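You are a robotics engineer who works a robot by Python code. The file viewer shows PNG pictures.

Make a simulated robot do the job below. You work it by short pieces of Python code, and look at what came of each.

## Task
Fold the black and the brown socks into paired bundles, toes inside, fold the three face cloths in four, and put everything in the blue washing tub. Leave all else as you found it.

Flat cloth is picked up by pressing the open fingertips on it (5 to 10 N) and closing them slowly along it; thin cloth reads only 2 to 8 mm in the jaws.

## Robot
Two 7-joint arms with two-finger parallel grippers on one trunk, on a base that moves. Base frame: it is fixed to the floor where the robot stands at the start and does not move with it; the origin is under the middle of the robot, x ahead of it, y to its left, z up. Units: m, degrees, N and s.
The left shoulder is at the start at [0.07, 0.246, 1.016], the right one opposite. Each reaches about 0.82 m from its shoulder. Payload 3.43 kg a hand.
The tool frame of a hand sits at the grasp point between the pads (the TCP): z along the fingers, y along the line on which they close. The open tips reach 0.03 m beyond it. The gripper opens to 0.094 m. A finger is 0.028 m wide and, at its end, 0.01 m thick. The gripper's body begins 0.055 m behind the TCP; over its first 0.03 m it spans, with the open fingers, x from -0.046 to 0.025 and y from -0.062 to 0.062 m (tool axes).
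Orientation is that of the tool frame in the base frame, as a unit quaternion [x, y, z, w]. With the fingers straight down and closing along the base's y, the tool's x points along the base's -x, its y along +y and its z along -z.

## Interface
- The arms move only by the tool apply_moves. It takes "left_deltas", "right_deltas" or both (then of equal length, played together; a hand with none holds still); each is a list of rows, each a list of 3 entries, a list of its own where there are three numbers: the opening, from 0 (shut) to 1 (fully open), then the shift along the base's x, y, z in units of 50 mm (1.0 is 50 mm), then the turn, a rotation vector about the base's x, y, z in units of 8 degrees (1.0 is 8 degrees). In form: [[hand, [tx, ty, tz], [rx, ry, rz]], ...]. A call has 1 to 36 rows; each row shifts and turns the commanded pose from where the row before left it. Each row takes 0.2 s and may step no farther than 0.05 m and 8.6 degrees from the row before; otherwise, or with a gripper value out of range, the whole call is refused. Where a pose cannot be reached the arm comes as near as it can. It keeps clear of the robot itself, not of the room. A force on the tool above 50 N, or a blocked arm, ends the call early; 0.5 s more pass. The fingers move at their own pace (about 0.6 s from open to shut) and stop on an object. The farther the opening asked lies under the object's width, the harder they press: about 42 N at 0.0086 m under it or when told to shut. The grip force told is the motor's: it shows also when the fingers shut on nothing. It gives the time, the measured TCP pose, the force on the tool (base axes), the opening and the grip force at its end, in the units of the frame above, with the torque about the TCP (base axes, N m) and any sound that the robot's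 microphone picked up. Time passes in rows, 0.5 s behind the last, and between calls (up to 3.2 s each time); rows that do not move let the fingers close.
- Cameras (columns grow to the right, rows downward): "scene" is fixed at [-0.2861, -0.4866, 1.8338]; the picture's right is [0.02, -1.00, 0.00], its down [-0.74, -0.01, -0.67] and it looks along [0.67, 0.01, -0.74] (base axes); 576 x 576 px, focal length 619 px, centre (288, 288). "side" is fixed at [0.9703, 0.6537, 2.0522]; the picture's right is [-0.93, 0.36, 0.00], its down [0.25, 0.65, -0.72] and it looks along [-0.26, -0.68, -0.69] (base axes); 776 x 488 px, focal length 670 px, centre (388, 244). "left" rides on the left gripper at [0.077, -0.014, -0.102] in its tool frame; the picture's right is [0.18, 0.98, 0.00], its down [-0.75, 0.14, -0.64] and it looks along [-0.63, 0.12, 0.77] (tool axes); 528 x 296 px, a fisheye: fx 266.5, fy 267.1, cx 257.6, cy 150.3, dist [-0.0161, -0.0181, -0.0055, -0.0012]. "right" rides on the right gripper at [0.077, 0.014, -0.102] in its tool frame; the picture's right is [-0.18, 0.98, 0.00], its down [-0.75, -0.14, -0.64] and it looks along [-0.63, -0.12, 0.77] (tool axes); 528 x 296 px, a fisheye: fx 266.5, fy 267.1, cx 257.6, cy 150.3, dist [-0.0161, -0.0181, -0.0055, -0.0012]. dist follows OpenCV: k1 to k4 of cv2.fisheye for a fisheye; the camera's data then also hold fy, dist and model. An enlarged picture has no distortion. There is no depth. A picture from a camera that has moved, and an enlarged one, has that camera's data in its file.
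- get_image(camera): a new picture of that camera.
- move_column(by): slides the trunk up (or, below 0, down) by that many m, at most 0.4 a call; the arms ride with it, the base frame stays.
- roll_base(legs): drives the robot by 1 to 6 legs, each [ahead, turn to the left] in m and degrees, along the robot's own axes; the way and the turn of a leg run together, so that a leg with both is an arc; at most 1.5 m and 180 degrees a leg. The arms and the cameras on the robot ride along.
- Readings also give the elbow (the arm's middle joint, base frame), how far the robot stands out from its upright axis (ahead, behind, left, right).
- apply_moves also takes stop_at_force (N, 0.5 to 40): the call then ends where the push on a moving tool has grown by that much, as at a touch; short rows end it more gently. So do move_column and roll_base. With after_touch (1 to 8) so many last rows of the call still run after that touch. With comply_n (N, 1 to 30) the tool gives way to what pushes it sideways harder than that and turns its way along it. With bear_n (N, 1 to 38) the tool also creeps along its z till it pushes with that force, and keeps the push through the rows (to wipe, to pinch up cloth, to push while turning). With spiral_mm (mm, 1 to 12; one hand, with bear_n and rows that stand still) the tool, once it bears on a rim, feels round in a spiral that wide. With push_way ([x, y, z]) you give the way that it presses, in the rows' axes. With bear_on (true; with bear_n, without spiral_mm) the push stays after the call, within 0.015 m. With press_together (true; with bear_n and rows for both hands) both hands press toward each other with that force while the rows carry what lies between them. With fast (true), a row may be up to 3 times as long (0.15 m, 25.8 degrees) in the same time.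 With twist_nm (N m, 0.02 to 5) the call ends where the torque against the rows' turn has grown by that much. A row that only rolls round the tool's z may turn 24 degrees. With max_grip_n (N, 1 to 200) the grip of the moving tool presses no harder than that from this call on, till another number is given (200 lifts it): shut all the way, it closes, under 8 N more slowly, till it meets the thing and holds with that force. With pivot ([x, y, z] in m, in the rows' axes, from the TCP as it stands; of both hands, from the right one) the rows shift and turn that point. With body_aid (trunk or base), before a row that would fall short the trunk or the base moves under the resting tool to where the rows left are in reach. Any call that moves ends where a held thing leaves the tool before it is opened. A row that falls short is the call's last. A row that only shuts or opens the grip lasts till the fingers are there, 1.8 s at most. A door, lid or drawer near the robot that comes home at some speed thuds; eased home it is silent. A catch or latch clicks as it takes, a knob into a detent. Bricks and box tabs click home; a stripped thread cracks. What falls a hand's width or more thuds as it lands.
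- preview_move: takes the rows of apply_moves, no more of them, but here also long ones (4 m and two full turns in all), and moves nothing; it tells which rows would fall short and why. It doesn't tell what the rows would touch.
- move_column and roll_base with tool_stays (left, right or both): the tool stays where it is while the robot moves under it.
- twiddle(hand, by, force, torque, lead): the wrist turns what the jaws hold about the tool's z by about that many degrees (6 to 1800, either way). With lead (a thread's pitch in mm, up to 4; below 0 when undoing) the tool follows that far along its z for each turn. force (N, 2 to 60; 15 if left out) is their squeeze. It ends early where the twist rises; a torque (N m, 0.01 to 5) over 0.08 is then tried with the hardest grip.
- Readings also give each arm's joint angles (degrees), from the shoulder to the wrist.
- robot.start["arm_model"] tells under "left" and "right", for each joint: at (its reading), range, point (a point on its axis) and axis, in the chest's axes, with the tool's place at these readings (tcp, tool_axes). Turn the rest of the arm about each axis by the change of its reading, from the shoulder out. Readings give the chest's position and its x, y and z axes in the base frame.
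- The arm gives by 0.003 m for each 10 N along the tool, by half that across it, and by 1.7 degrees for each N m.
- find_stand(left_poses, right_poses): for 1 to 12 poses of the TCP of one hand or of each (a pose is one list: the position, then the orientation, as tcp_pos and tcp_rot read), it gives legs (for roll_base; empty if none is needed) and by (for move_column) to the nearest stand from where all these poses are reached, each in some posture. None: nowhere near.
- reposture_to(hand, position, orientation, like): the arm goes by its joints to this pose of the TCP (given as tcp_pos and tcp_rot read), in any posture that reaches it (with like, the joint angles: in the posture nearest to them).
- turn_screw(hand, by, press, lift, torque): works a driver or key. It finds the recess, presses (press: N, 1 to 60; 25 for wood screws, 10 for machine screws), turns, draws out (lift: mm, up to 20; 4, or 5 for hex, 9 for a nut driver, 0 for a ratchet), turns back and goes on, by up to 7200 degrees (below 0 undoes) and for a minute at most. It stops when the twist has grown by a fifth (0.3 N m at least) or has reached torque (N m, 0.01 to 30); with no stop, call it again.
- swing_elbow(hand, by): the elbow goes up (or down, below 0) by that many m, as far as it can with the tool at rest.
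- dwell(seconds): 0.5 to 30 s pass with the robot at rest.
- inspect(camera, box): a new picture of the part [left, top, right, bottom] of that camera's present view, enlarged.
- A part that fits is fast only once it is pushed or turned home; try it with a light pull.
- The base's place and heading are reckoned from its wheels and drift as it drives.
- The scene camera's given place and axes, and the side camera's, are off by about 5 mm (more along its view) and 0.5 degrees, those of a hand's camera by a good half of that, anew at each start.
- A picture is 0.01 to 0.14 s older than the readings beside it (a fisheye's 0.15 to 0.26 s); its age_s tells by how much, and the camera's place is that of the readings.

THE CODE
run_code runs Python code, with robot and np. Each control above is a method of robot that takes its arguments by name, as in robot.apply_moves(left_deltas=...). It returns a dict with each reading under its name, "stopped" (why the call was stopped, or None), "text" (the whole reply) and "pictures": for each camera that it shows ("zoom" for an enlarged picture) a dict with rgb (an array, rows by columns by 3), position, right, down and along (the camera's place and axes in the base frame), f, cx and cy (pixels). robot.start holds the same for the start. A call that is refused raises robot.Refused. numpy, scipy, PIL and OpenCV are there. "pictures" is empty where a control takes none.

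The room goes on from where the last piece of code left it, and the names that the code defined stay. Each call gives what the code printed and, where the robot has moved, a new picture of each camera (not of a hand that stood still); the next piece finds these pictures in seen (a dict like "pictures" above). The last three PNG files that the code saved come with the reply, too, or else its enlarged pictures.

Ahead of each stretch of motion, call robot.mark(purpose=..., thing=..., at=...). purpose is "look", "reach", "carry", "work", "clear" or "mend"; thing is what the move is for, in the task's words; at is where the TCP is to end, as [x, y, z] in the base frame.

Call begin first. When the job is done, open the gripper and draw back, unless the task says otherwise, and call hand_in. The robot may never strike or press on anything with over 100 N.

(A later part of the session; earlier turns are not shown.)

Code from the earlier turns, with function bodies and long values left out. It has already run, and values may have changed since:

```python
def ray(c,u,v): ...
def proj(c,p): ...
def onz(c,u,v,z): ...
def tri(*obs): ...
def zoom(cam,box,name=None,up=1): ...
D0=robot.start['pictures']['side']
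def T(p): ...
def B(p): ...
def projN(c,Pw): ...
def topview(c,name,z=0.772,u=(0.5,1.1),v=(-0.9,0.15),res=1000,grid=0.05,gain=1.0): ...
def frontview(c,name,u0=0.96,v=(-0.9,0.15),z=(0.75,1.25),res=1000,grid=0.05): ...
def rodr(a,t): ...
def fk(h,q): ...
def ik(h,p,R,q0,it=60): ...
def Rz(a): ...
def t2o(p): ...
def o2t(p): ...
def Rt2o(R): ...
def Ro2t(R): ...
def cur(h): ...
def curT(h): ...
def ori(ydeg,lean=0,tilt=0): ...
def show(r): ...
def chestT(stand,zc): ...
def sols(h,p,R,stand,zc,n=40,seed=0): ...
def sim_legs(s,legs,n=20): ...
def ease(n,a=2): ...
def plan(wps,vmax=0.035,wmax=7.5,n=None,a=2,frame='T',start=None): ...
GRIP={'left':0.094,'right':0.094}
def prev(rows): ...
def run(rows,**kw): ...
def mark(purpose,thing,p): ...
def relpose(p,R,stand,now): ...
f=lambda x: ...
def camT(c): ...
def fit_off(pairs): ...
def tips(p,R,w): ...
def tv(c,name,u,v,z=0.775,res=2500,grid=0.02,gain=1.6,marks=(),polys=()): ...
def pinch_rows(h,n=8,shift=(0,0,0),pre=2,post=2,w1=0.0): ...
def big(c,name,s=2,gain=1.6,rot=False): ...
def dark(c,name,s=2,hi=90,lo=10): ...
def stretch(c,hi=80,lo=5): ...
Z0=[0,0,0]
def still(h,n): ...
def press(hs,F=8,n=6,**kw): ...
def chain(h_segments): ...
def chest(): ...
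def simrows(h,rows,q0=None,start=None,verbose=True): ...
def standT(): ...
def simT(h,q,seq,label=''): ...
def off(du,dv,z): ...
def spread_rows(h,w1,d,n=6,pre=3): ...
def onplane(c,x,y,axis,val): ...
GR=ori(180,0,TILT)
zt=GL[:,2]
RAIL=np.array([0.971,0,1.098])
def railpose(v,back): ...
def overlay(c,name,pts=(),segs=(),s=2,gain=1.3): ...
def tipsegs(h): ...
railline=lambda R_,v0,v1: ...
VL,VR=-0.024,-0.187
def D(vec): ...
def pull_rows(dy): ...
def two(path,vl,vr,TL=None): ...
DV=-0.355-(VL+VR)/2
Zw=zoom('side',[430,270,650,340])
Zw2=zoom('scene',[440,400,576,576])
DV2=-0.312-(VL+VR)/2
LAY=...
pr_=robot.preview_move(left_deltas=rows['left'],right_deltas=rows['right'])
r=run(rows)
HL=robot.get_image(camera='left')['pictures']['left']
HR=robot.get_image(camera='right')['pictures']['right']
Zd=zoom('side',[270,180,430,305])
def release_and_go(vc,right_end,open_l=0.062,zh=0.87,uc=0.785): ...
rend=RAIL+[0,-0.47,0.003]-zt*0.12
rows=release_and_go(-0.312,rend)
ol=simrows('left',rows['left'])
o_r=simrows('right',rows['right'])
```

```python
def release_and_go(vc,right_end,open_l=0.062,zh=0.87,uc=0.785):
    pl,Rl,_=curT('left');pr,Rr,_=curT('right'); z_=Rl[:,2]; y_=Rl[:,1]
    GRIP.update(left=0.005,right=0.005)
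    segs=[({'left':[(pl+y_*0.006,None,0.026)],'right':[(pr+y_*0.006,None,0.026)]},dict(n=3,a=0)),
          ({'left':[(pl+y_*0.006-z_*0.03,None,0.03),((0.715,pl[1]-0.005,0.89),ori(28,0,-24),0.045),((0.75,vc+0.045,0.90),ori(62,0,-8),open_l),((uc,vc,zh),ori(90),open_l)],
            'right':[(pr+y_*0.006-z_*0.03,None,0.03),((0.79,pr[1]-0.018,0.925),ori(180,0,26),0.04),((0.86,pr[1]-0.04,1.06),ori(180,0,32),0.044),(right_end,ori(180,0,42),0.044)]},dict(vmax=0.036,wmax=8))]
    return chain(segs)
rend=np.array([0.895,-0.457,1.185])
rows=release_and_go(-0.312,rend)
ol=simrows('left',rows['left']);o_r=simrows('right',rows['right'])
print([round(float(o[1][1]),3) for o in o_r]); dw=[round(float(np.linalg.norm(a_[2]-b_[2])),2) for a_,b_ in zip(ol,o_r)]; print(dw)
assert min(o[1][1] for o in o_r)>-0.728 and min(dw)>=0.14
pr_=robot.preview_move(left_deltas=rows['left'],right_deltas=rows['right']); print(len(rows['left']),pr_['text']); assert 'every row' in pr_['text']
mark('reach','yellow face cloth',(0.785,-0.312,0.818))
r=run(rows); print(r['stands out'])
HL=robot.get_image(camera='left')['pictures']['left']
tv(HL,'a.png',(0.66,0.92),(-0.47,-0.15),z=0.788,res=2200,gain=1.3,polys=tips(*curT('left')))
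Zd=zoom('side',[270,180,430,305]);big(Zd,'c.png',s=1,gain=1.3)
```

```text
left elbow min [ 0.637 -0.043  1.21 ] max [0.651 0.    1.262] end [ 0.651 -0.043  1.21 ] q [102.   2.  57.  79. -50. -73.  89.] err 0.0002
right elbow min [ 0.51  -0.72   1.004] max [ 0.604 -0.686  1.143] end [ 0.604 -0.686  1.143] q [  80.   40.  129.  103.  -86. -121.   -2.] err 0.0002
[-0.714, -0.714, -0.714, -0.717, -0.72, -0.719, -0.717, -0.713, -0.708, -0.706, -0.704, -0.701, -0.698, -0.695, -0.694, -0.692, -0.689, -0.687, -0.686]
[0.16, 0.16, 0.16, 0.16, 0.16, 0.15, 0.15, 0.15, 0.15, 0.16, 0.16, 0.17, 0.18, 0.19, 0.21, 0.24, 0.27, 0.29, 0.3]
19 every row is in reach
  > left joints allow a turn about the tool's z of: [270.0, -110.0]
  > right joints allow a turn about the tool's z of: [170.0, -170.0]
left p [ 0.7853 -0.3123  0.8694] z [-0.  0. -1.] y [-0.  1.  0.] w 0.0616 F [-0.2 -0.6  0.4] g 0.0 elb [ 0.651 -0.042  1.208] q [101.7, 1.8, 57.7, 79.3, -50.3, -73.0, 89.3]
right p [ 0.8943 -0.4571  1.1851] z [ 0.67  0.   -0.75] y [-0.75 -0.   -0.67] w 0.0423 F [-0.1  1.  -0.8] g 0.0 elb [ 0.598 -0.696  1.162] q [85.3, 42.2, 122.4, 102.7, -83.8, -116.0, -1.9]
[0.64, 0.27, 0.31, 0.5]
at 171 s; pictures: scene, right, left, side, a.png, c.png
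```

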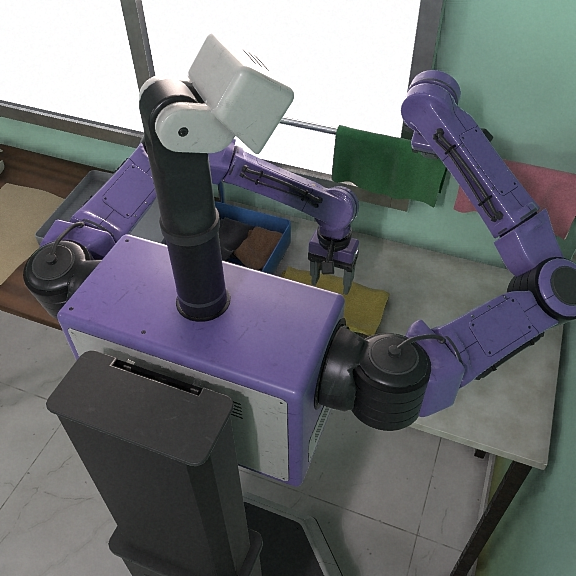

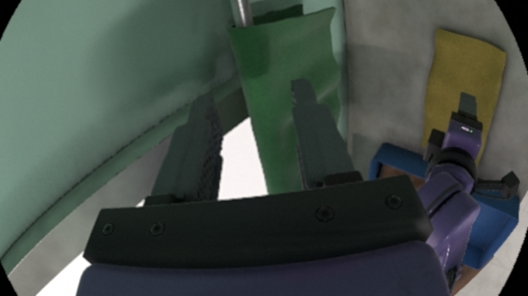

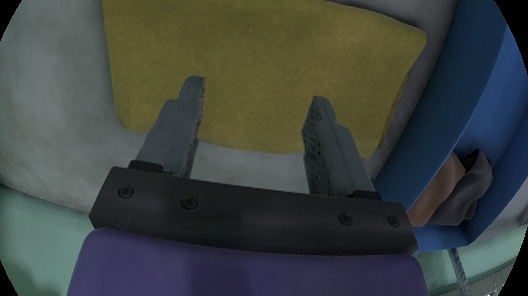

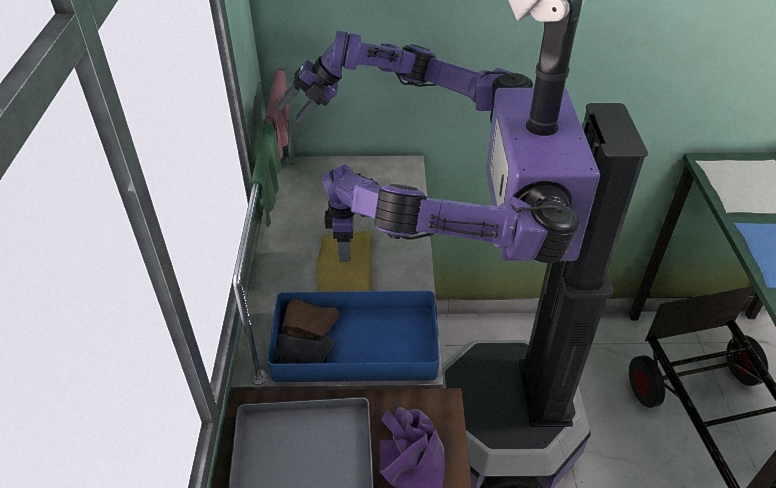

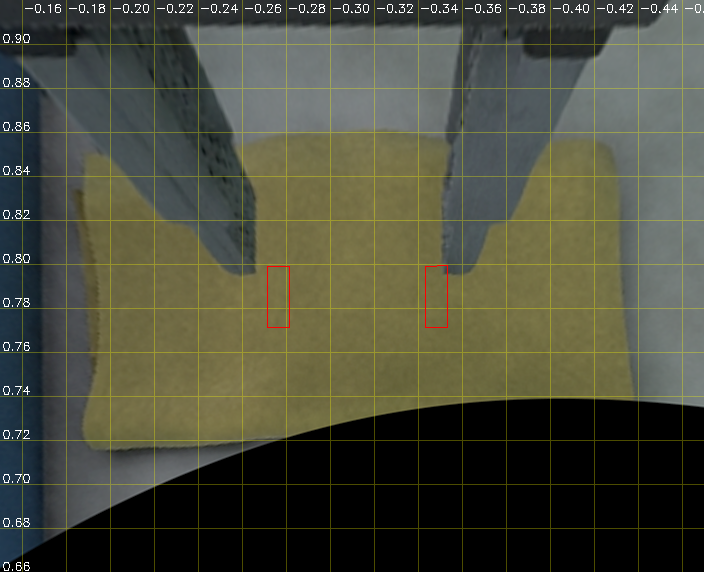

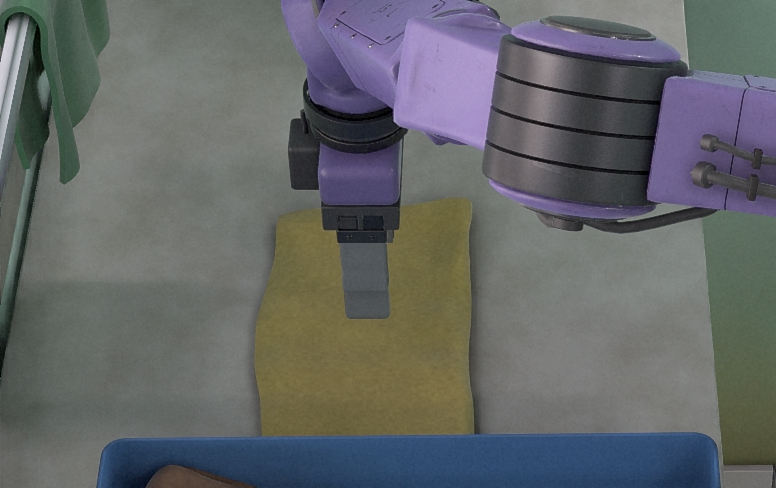

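```python
CC=np.array([0.787,-0.3115])
mark('work','yellow face cloth',(*CC,0.816))
run(plan({'left':[((*CC,0.825),ori(90),0.062)]},vmax=0.018),max_grip_n=200)
r=press(['left'],F=8,n=7)
r=run({'left':pinch_rows('left',n=9,pre=0,post=3)},bear_n=8,push_way=[0,0,-1])
big(robot.get_image(camera='left')['pictures']['left'],'a.png',gain=1.3)
Zd=zoom('side',[290,205,400,300]);big(Zd,'c.png',s=1,gain=1.3)
Zs=zoom('scene',[270,230,400,360]);big(Zs,'b.png',s=1,gain=1.3)
```

```text
> left joints allow a turn about the tool's z of: [270.0, -110.0]
left p [ 0.7869 -0.3113  0.8252] z [-0.  0. -1.] y [0. 1. 0.] w 0.0616 F [-0.1 -0.7  0.6] g 0.1 elb [ 0.653 -0.05   1.18 ] q [96.0, 0.2, 55.9, 75.4, -54.6, -69.6, 87.7]
right p [ 0.8942 -0.4572  1.185 ] z [ 0.67  0.   -0.74] y [-0.74 -0.   -0.67] w 0.0423 F [-0.2  0.7 -1. ] g 0.0 elb [ 0.598 -0.696  1.162] q [85.1, 42.3, 122.4, 102.8, -84.0, -115.8, -1.9]
  > left joints allow a turn about the tool's z of: [270.0, -110.0]
left p [ 0.7864 -0.3118  0.8173] z [ 0.  0. -1.] y [0. 1. 0.] w 0.0616 F [-0.8 -0.3  6.4] g 0.1 elb [ 0.653 -0.053  1.175] q [95.1, -0.4, 55.3, 74.5, -55.1, -68.8, 87.4]
right p [ 0.8935 -0.457   1.1855] z [ 0.67  0.   -0.74] y [-0.74 -0.   -0.67] w 0.0423 F [-0.3  0.8 -1. ] g 0.1 elb [ 0.598 -0.696  1.162] q [85.1, 42.3, 122.5, 102.8, -84.0, -115.8, -1.8]
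  > left joints allow a turn about the tool's z of: [270.0, -110.0]
left p [ 0.7868 -0.3111  0.8184] z [ 0.01  0.   -1.  ] y [-0.  1.  0.] w 0.0088 F [0.5 0.6 7.9] g 34.4 elb [ 0.653 -0.053  1.177] q [95.5, -0.4, 55.1, 74.7, -55.0, -68.5, 87.6]
right p [ 0.8934 -0.4568  1.1856] z [ 0.67  0.   -0.74] y [-0.74 -0.   -0.67] w 0.0423 F [-0.2  0.9 -0.9] g 0.0 elb [ 0.598 -0.696  1.162] q [85.1, 42.3, 122.5, 102.8, -84.0, -115.8, -1.8]
at 179 s; pictures: scene, left, side, a.png, c.png, b.png
```

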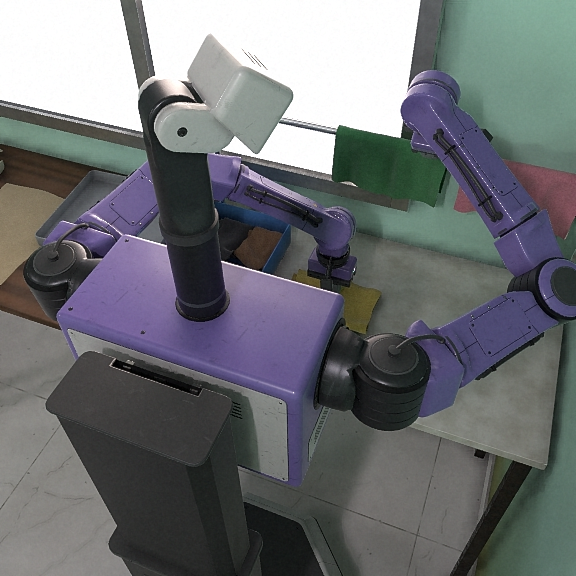

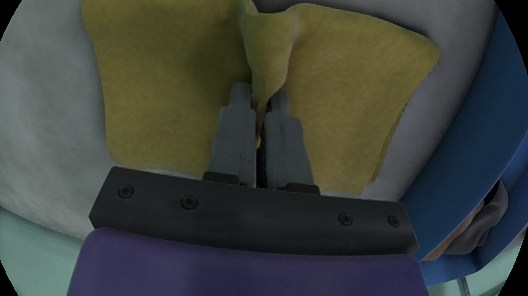

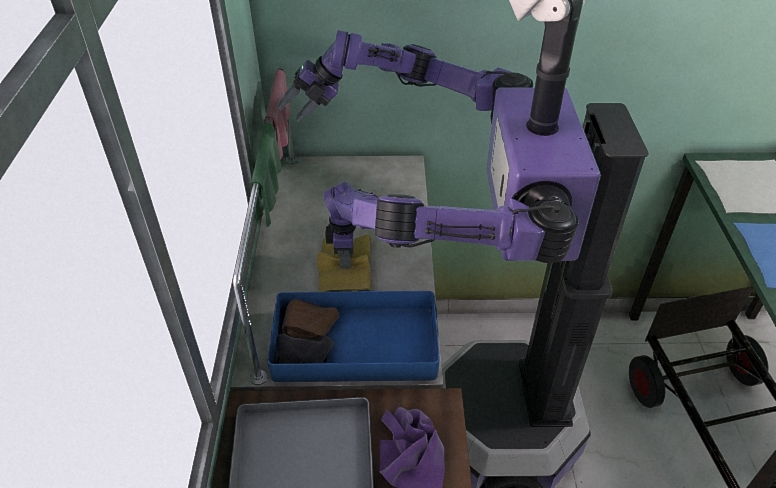

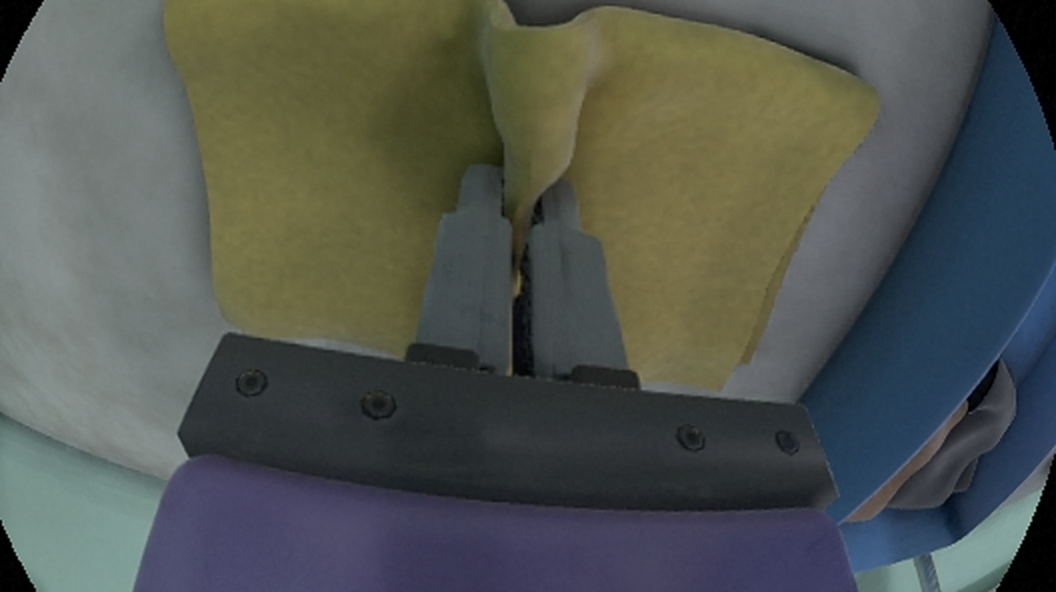

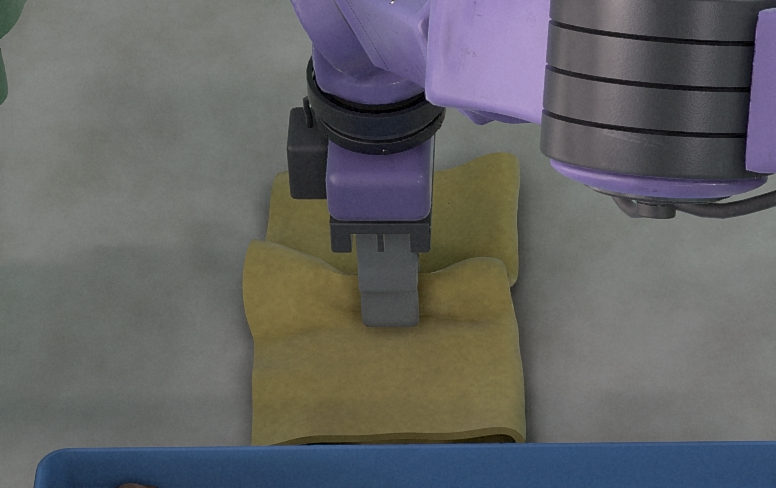

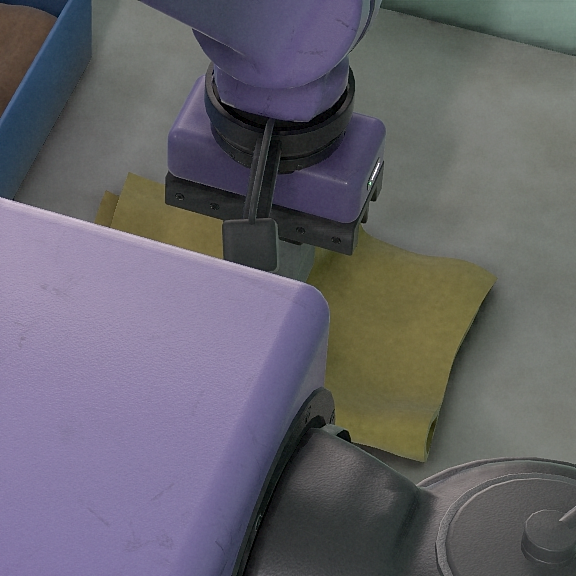

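```python
wl=[((0.785,-0.308,0.875),ori(90),0),((0.775,-0.295,0.945),ori(82),0),((0.735,-0.21,1.005),ori(45),0),((0.695,-0.09,0.995),ori(8),0),((0.685,-0.042,0.955),ori(0),0)]
rows=plan({'left':wl},vmax=0.022,wmax=7); ol=simrows('left',rows['left'])
pr_=robot.preview_move(left_deltas=rows['left']); print(len(rows['left']),pr_['text']); assert 'every row' in pr_['text']
mark('carry','yellow face cloth',(0.775,-0.04,0.83))
r=run(rows)
HL=robot.get_image(camera='left')['pictures']['left']; big(HL,'a.png',gain=1.3)
Zd=zoom('side',[270,255,450,385]);big(Zd,'c.png',s=1,gain=1.3)
HR=robot.get_image(camera='right')['pictures']['right']; big(HR,'b.png',gain=1.3)
```

```text
left elbow min [ 0.495 -0.051  1.181] max [0.653 0.23  1.27 ] end [0.495 0.23  1.194] q [106.  68.  69. 129. -59. -98.   0.] err 0.0002
22 every row is in reach
  > left joints allow a turn about the tool's z of: [170.0, -270.0]
left p [ 0.6843 -0.0426  0.9516] z [-0.    0.01 -1.  ] y [ 1. -0. -0.] w 0.0084 F [-0.4 -0.5  0.2] g 32.9 elb [0.497 0.23  1.194] q [106.4, 67.5, 68.2, 129.6, -59.8, -97.6, 0.4]
right p [ 0.8945 -0.4571  1.1849] z [ 0.67  0.   -0.74] y [-0.74 -0.   -0.67] w 0.0423 F [-0.4  0.8 -1.7] g 0.0 elb [ 0.598 -0.696  1.162] q [85.1, 42.3, 122.4, 102.8, -84.1, -115.7, -1.9]
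at 184 s; pictures: scene, left, side, a.png, c.png, b.png
```

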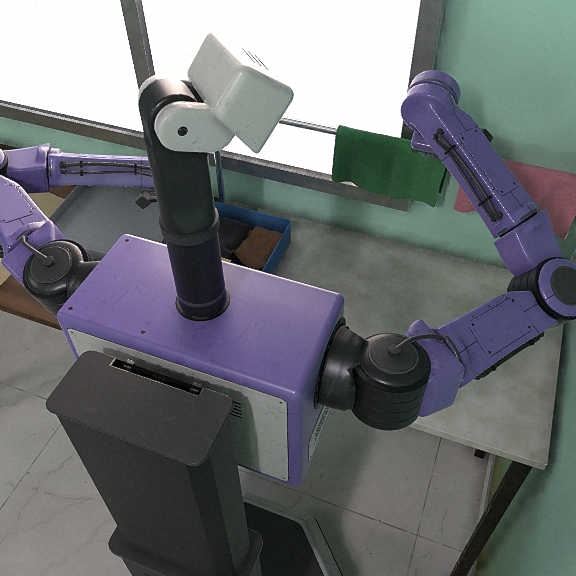

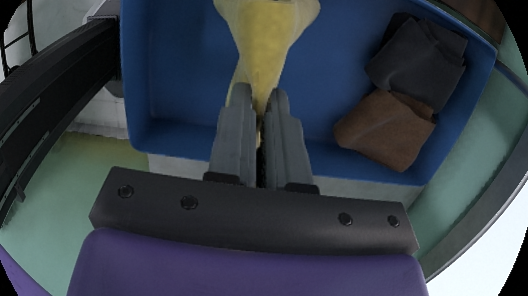

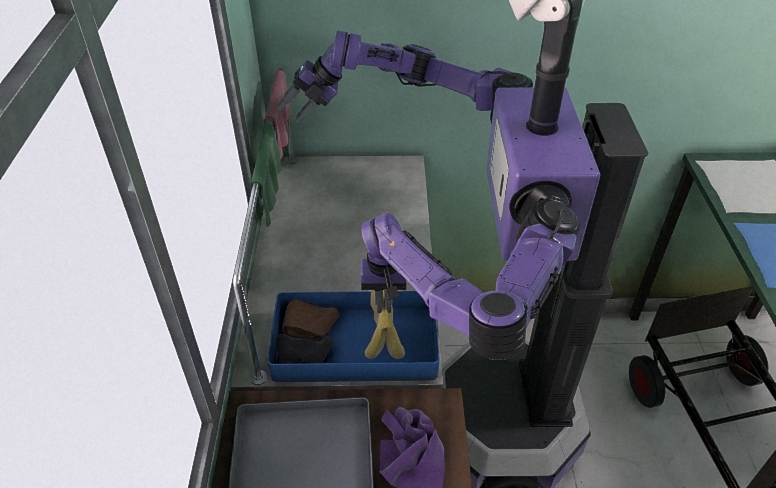

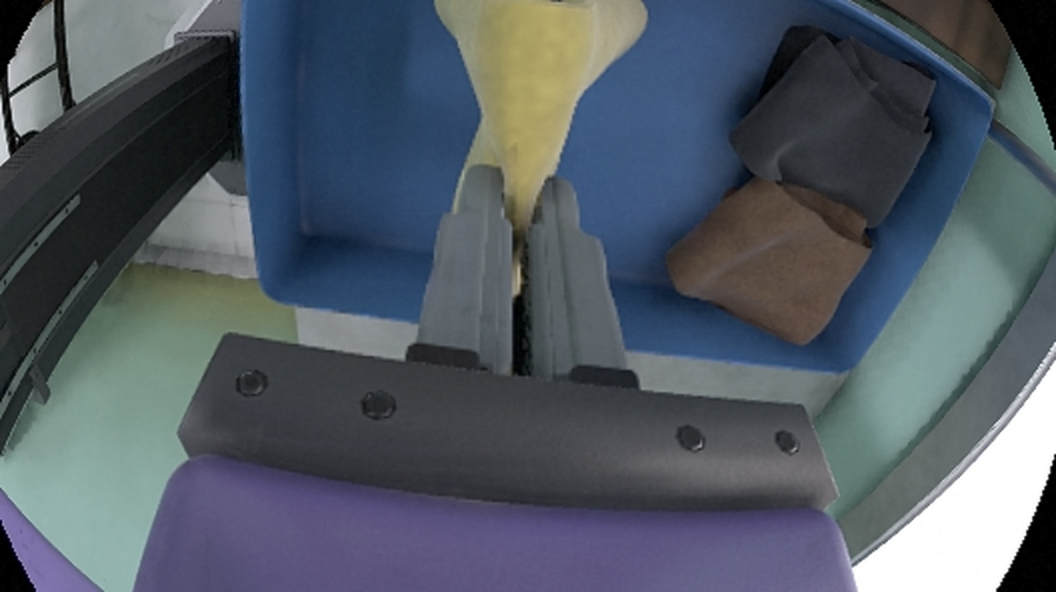

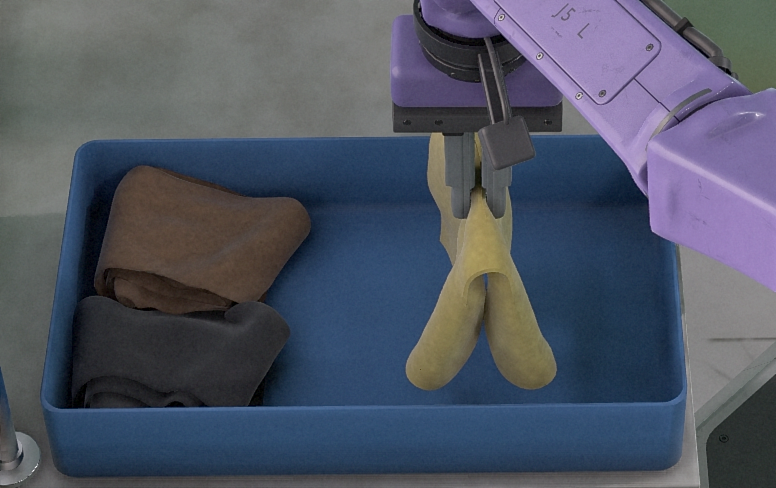

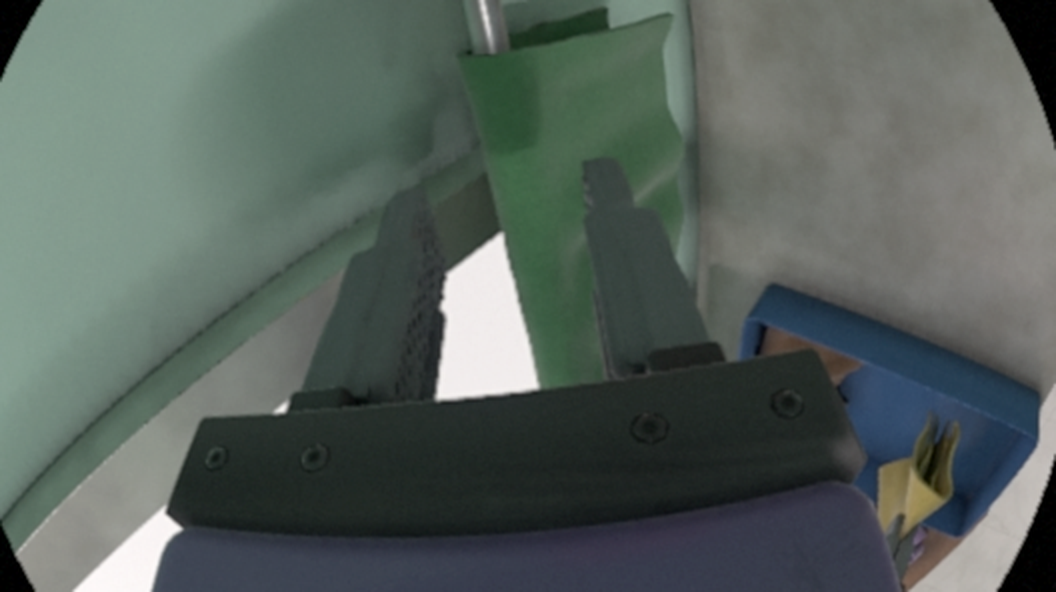

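```python
rows=plan({'left':[((0.672,-0.04,0.918),ori(0,0,36),0)]},vmax=0.014,wmax=7); simrows('left',rows['left'])
pr_=robot.preview_move(left_deltas=rows['left']); print(len(rows['left']),pr_['text']); assert 'every row' in pr_['text']
r=run(rows)
HL=robot.get_image(camera='left')['pictures']['left']; big(HL,'a.png',gain=1.3)
Zd=zoom('side',[270,255,450,385]);big(Zd,'c.png',s=1,gain=1.3)
```

```text
left elbow min [0.501 0.183 1.19 ] max [0.563 0.228 1.196] end [0.563 0.183 1.19 ] q [ 101.   51.   61.  105.  -23. -114.   -6.] err 0.0002
8 every row is in reach
  > left joints allow a turn about the tool's z of: [210.0, -250.0]
left p [ 0.6724 -0.0395  0.9183] z [-0.58  0.   -0.81] y [ 0.81 -0.   -0.58] w 0.0084 F [ 0.1 -0.6  0.6] g 31.6 elb [0.561 0.184 1.191] q [101.5, 51.7, 61.2, 104.9, -23.5, -114.1, -6.1]
right p [ 0.8944 -0.457   1.185 ] z [ 0.67  0.   -0.74] y [-0.74 -0.   -0.67] w 0.0423 F [-0.8  1.  -1.3] g 0.1 elb [ 0.598 -0.696  1.161] q [85.3, 42.2, 122.5, 102.6, -83.9, -115.9, -1.9]
at 186 s; pictures: scene, left, side, a.png, c.png
```

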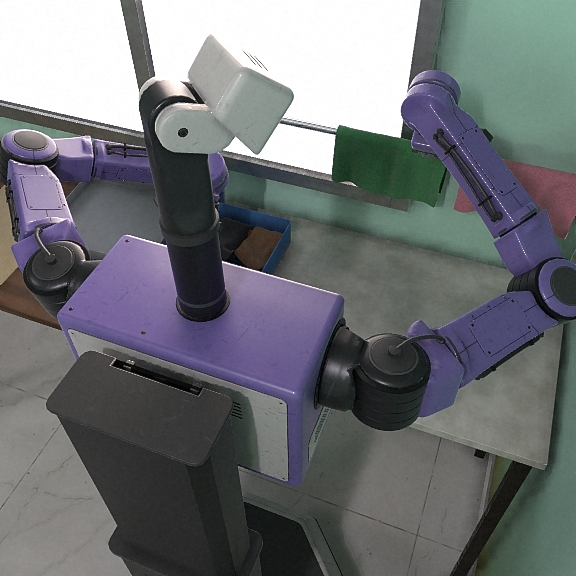

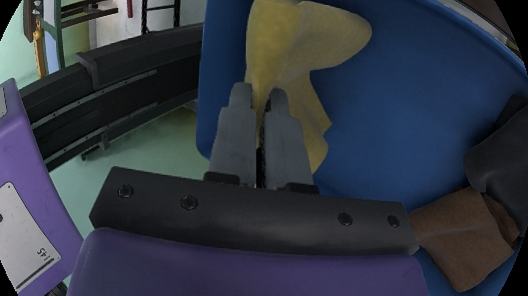

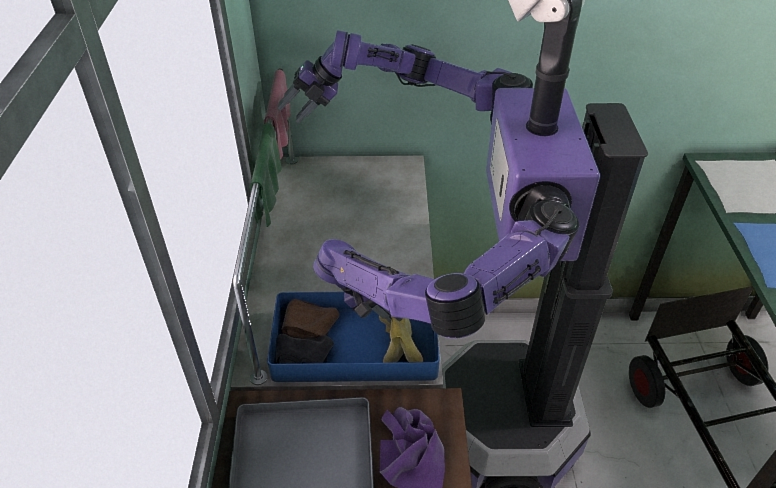

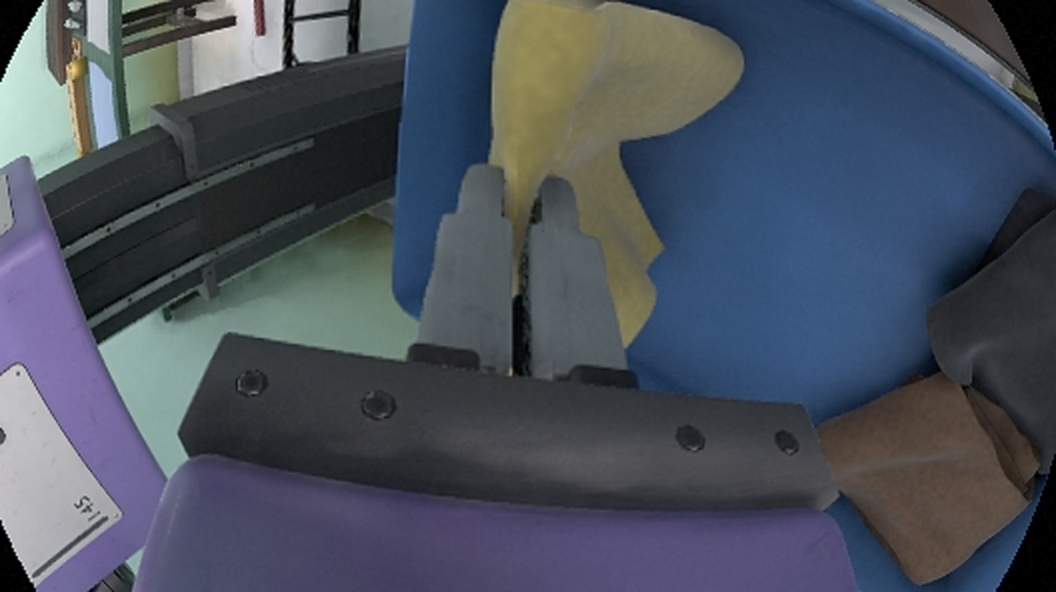

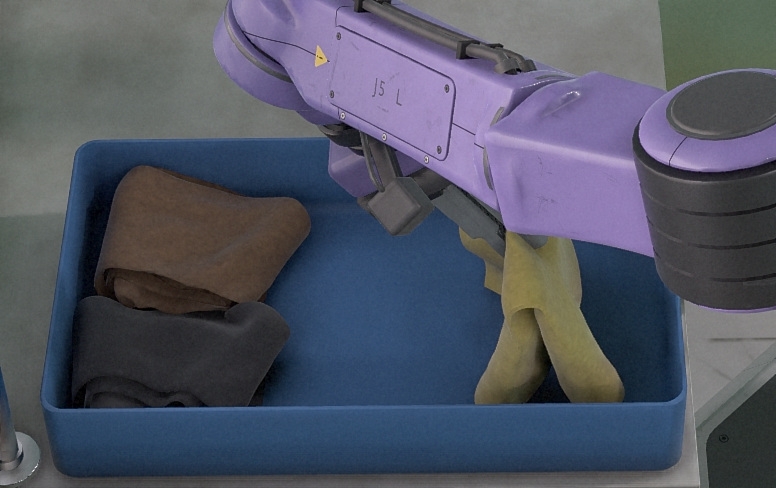

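```python
wl=[((0.68,-0.04,0.903),ori(0,0,36),0),((0.703,-0.04,0.891),ori(0,0,36),0),((0.738,-0.04,0.866),ori(0,0,36),0),((0.768,-0.04,0.84),ori(0,0,36),0),((0.783,-0.04,0.829),ori(0,0,36),0)]
rows=plan({'left':wl},vmax=0.012); simrows('left',rows['left'])
r=run(rows)
HL=robot.get_image(camera='left')['pictures']['left']; big(HL,'a.png',gain=1.3)
Zd=zoom('side',[270,255,450,385]);big(Zd,'c.png',s=1,gain=1.3)
HR=robot.get_image(camera='right')['pictures']['right']; big(zoom('right',[380,140,528,296]),'b.png',s=1,gain=1.3)
```

```text
left elbow min [0.563 0.096 1.13 ] max [0.625 0.183 1.189] end [0.625 0.096 1.13 ] q [  85.   30.   64.   64.  -24. -116.  -23.] err 0.0001
  > left joints allow a turn about the tool's z of: [180.0, -240.0]
left p [ 0.7824 -0.0401  0.8289] z [-0.59 -0.   -0.81] y [ 0.81  0.   -0.59] w 0.0084 F [-0.  -0.5  1.4] g 32.0 elb [0.626 0.094 1.132] q [86.2, 29.8, 62.7, 64.0, -22.7, -115.4, -23.4]
right p [ 0.8944 -0.457   1.185 ] z [ 0.67  0.   -0.74] y [-0.74 -0.   -0.67] w 0.0423 F [-1.   1.  -1.6] g 0.1 elb [ 0.598 -0.696  1.161] q [85.5, 42.1, 122.5, 102.5, -83.7, -116.1, -1.9]
at 190 s; pictures: scene, left, side, a.png, c.png, b.png
```

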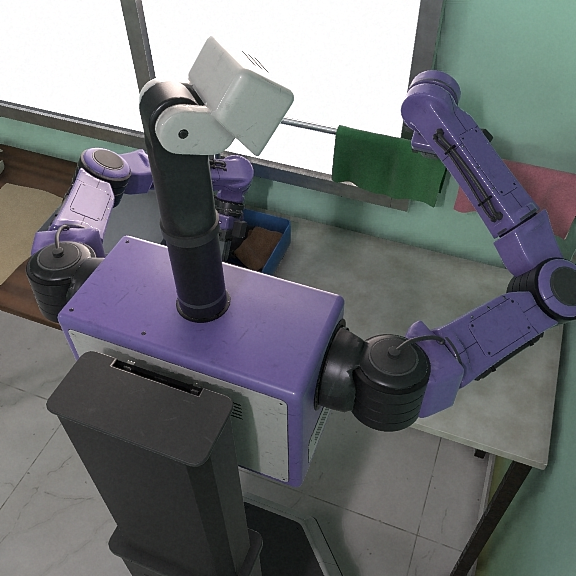

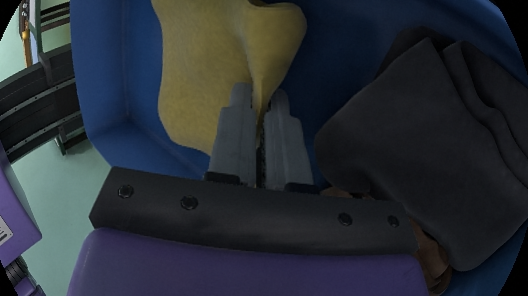

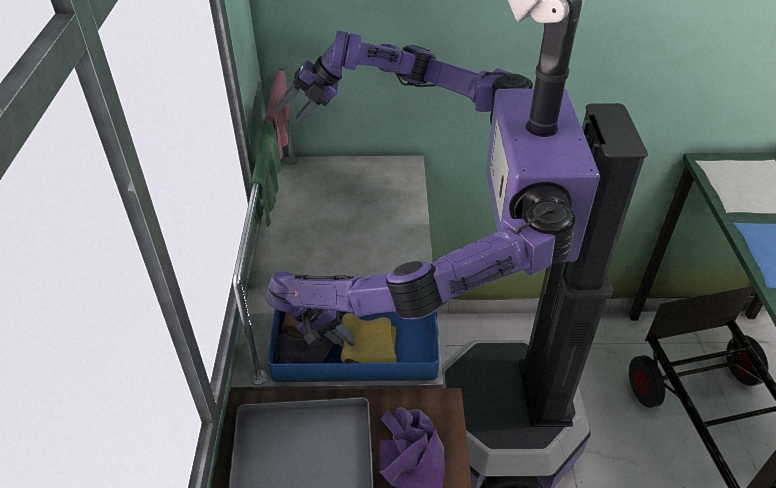

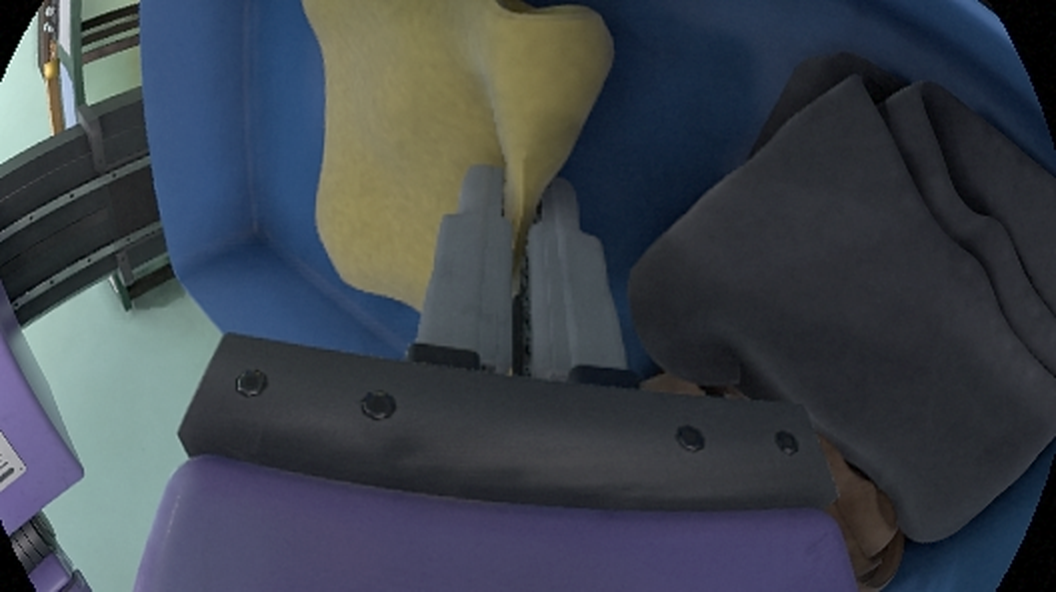

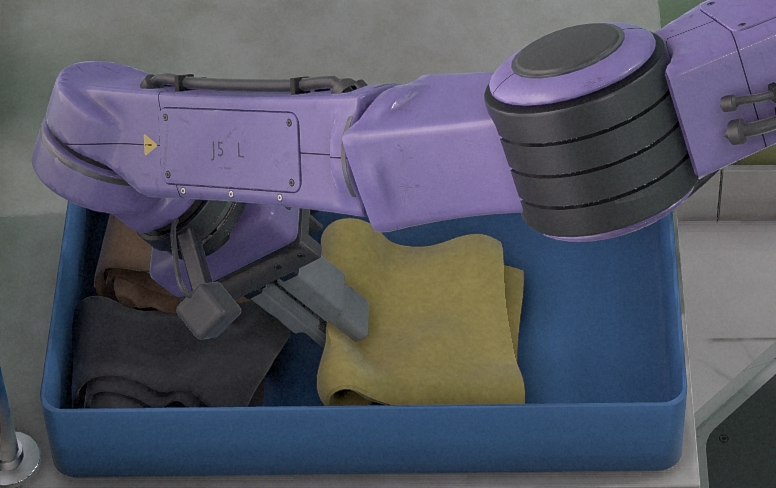

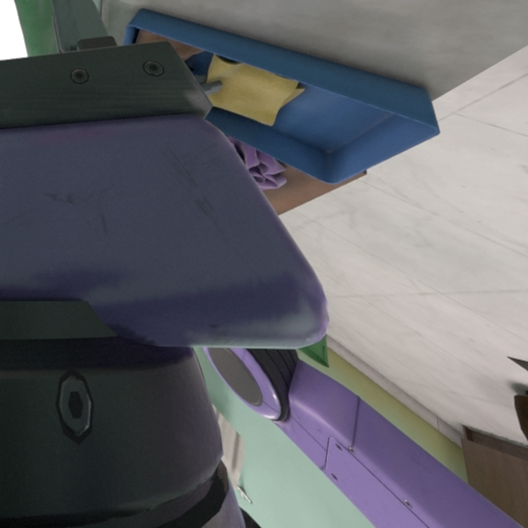

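```python
TILT=42; GL=ori(0,0,-TILT);GR=ori(180,0,TILT); zt=GL[:,2]; yt=GL[:,1]
RAIL=np.array([0.972,0,1.102]); VL,VR=-0.287,-0.452
p,Rl,_=curT('left'); y_=Rl[:,1]; z_=Rl[:,2]; pr=curT('right')[0]
GRIP['left']=0.008
p1=p-y_*0.008
rows=chain([({'left':[(p1,None,0.028)],'right':[(None,None,0.042)]},dict(n=3,a=0)),
            ({'left':[(p1-z_*0.035,None,0.032),((0.81,-0.08,0.93),ori(0,0,14),0.036),((0.835,-0.2,1.07),ori(0,0,-20),0.04),(railpose(VL,0.10),GL,0.04)],
              'right':[(None,None,0.042),(None,None,0.042),(None,None,0.042),(railpose(VR,0.10),GR,0.04)]},dict(vmax=0.036,wmax=8))])
simrows('left',rows['left']);simrows('right',rows['right'])
pr_=robot.preview_move(left_deltas=rows['left'],right_deltas=rows['right']); print(pr_['text']); assert 'every row' in pr_['text']
mark('reach','green face cloth',railpose(VL,0.021))
r=run(rows)
HL=robot.get_image(camera='left')['pictures']['left'];HR=robot.get_image(camera='right')['pictures']['right']
overlay(HL,'a.png',segs=tipsegs('left')+railline(RAIL,-0.2,-0.55),pts=[RAIL+[0,-0.253,0]-zt*0.011])
overlay(HR,'b.png',segs=tipsegs('right')+railline(RAIL,-0.25,-0.55),pts=[RAIL+[0,-0.486,0]-zt*0.011])
Zd=zoom('side',[255,275,450,385]);big(Zd,'c.png',s=1,gain=1.3)
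```

```text
left elbow min [0.602 0.007 1.133] max [0.629 0.13  1.305] end [0.615 0.007 1.305] q [121.  12.  77.  81. -73. -87.   7.] err 0.0002
right elbow min [ 0.598 -0.695  1.156] max [ 0.603 -0.689  1.16 ] end [ 0.603 -0.689  1.156] q [  84.   41.  122.  101.  -86. -114.   -3.] err 0.0
every row is in reach
  > left joints allow a turn about the tool's z of: [180.0, -200.0]
  > right joints allow a turn about the tool's z of: [170.0, -170.0]
left p [ 0.9047 -0.2874  1.1772] z [ 0.67 -0.   -0.74] y [0.74 0.   0.67] w 0.0403 F [-0.4 -0.6  0.5] g 0.1 elb [0.618 0.008 1.301] q [119.3, 12.6, 79.0, 81.6, -74.4, -88.9, 7.7]
right p [ 0.9046 -0.452   1.1763] z [ 0.67 -0.   -0.74] y [-0.74 -0.   -0.67] w 0.0392 F [-1.1  0.8 -0.8] g 0.1 elb [ 0.603 -0.69   1.158] q [84.5, 40.8, 121.8, 100.8, -86.3, -114.2, -3.1]
at 194 s; pictures: scene, right, left, side, a.png, b.png, c.png
```

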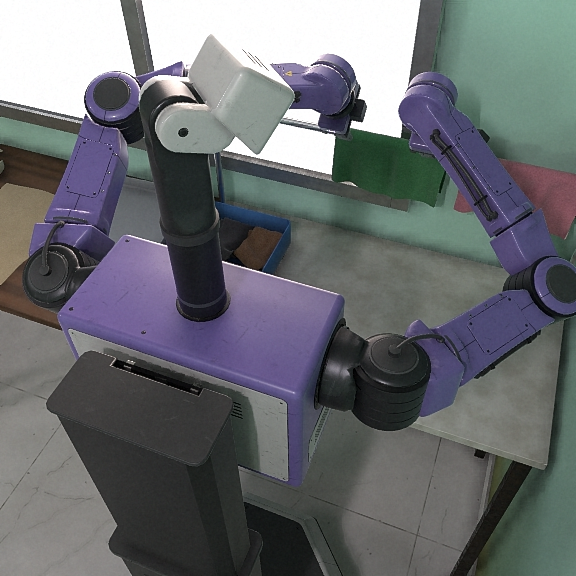

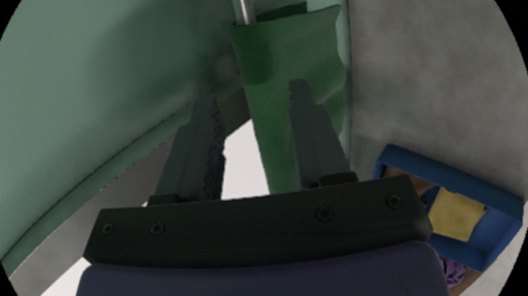

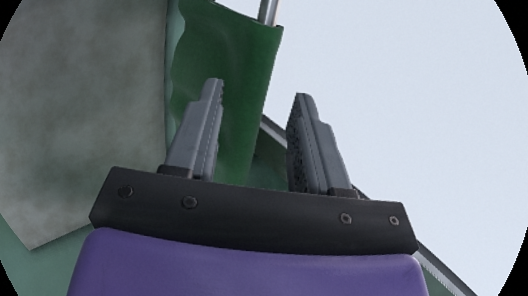

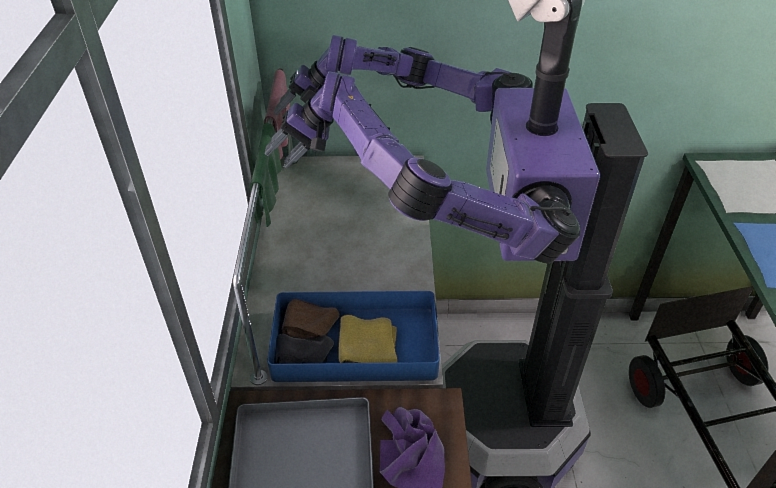

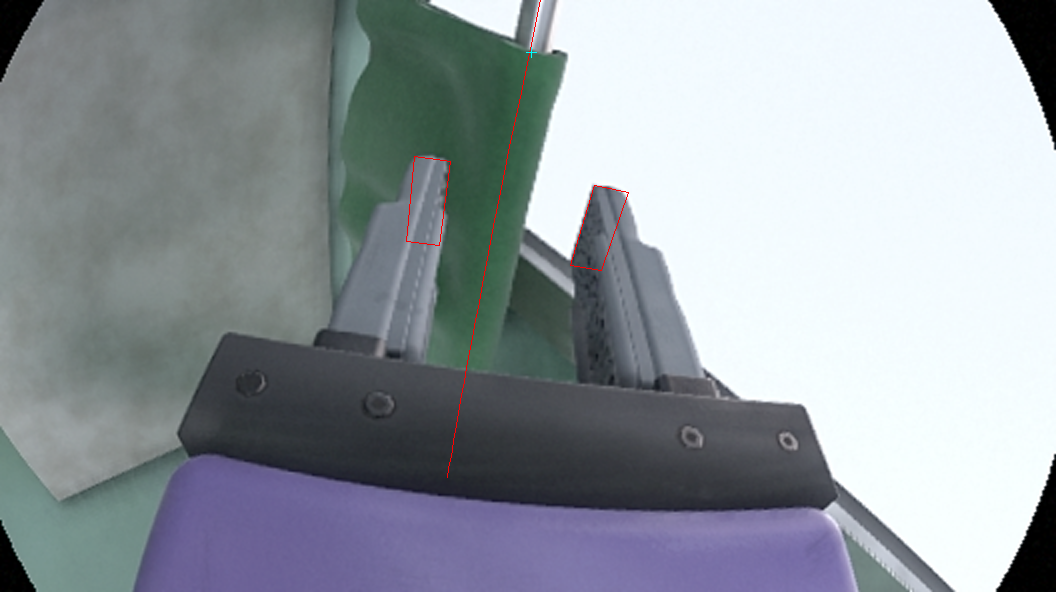

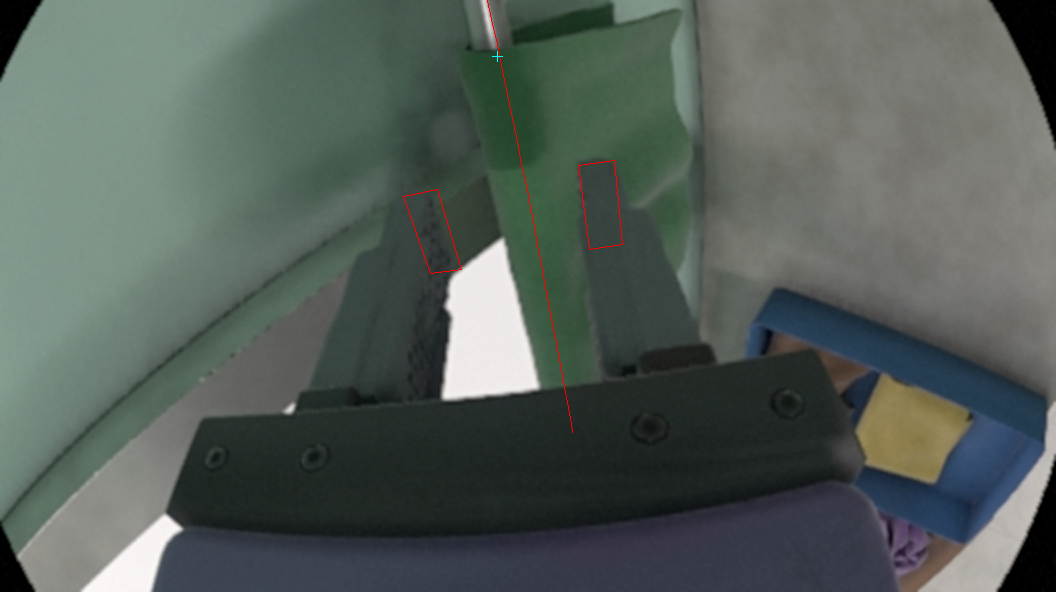

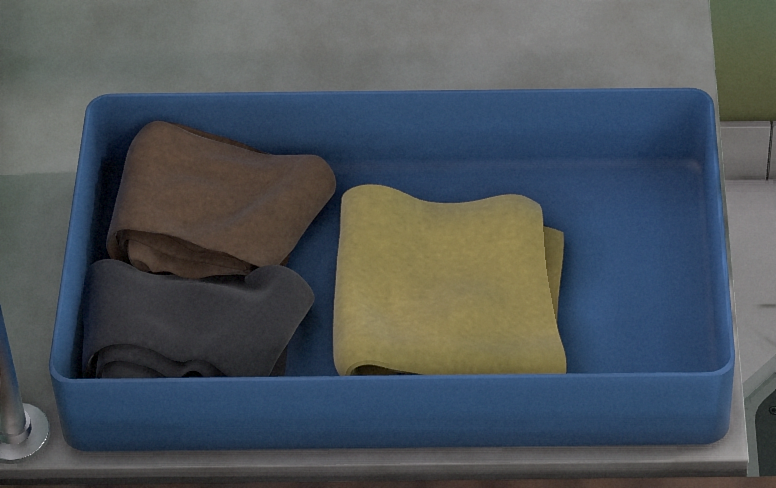

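```python
def rail_grab(gl,gr,thing):
    rows=plan({'left':[(gl-zt*0.035,GL,0.04),(gl,GL,0.04)],'right':[(gr-zt*0.035,GR,0.04),(gr,GR,0.04)]},vmax=0.014)
    mark('reach',thing,gl)
    r=run(rows)
    F0={h:T(r[h+'_force']) for h in ('left','right')}; P0={h:curT(h)[0] for h in F0}
    mark('work',thing,gl-zt*0.033)
    r=run({h:[[0.0,Z0,Z0]]*5 for h in F0},max_grip_n=9)
    dy={}
    for h in F0:
        dF=(T(r[h+'_force'])-F0[h])@yt; dp=(curT(h)[0]-P0[h])@yt; dy[h]=float(np.clip(1.3*dp,-0.005,0.005))
        print(h,'dF',round(dF,2),'dp',round(dp,4),'w',r[h+'_width'])
        assert 0.017<r[h+'_width']<0.027
    return run({h:pull_rows(dy[h]) for h in F0},max_grip_n=9)
VL,VR=-0.287,-0.453
gl=RAIL+[0,VL,0]-zt*0.021-yt*0.001; gr=RAIL+[0,VR,0]-zt*0.021-yt*0.002
r=rail_grab(gl,gr,'green face cloth')
HL=robot.get_image(camera='left')['pictures']['left'];HR=robot.get_image(camera='right')['pictures']['right']
big(HL,'a.png',gain=1.5);big(HR,'b.png',gain=1.5)
```

```text
> left joints allow a turn about the tool's z of: [170.0, -170.0]
  > right joints allow a turn about the tool's z of: [190.0, -160.0]
left p [ 0.9572 -0.2871  1.1162] z [ 0.67 -0.   -0.74] y [0.74 0.   0.67] w 0.0403 F [-0.4 -1.1  0.8] g 0.1 elb [ 0.637 -0.011  1.262] q [110.8, 8.7, 76.4, 71.8, -82.9, -80.5, 1.5]
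right p [ 0.9568 -0.4528  1.1165] z [ 0.67  0.   -0.74] y [-0.74 -0.   -0.67] w 0.0392 F [-0.5  0.9 -1.3] g 0.0 elb [ 0.611 -0.674  1.132] q [78.5, 37.1, 120.1, 91.8, -98.8, -101.7, -12.9]
  > left joints allow a turn about the tool's z of: [170.0, -170.0]
  > right joints allow a turn about the tool's z of: [190.0, -160.0]
left p [ 0.958  -0.2864  1.1165] z [ 0.67 -0.   -0.74] y [0.74 0.   0.67] w 0.022 F [-0.8 -1.1  1.8] g 7.3 elb [ 0.637 -0.011  1.263] q [110.8, 8.7, 76.4, 71.7, -82.8, -80.4, 1.4]
right p [ 0.958  -0.453   1.1177] z [ 0.68 -0.   -0.74] y [-0.74  0.   -0.68] w 0.0217 F [4.9 0.7 3.3] g 8.6 elb [ 0.611 -0.674  1.132] q [78.7, 37.2, 119.8, 91.9, -99.5, -101.4, -12.4]
left dF 0.43 dp 0.0008 w 0.022
right dF 7.08 dp 0.0017 w 0.0217
  > left joints allow a turn about the tool's z of: [170.0, -170.0]
  > right joints allow a turn about the tool's z of: [180.0, -160.0]
left p [ 0.9364 -0.2862  1.1421] z [ 0.67 -0.   -0.74] y [0.74 0.   0.67] w 0.0123 F [-0.1 -0.8  0.2] g 8.3 elb [ 0.63  -0.001  1.278] q [114.2, 10.7, 77.7, 76.4, -79.8, -84.2, 4.1]
right p [ 0.9369 -0.4524  1.1427] z [ 0.67 -0.   -0.74] y [-0.74  0.   -0.67] w 0.0059 F [-0.6  1.5 -2. ] g 11.2 elb [ 0.608 -0.68   1.141] q [80.8, 38.6, 120.9, 95.8, -94.5, -106.9, -8.6]
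at 203 s; pictures: scene, right, left, side, a.png, b.png
```

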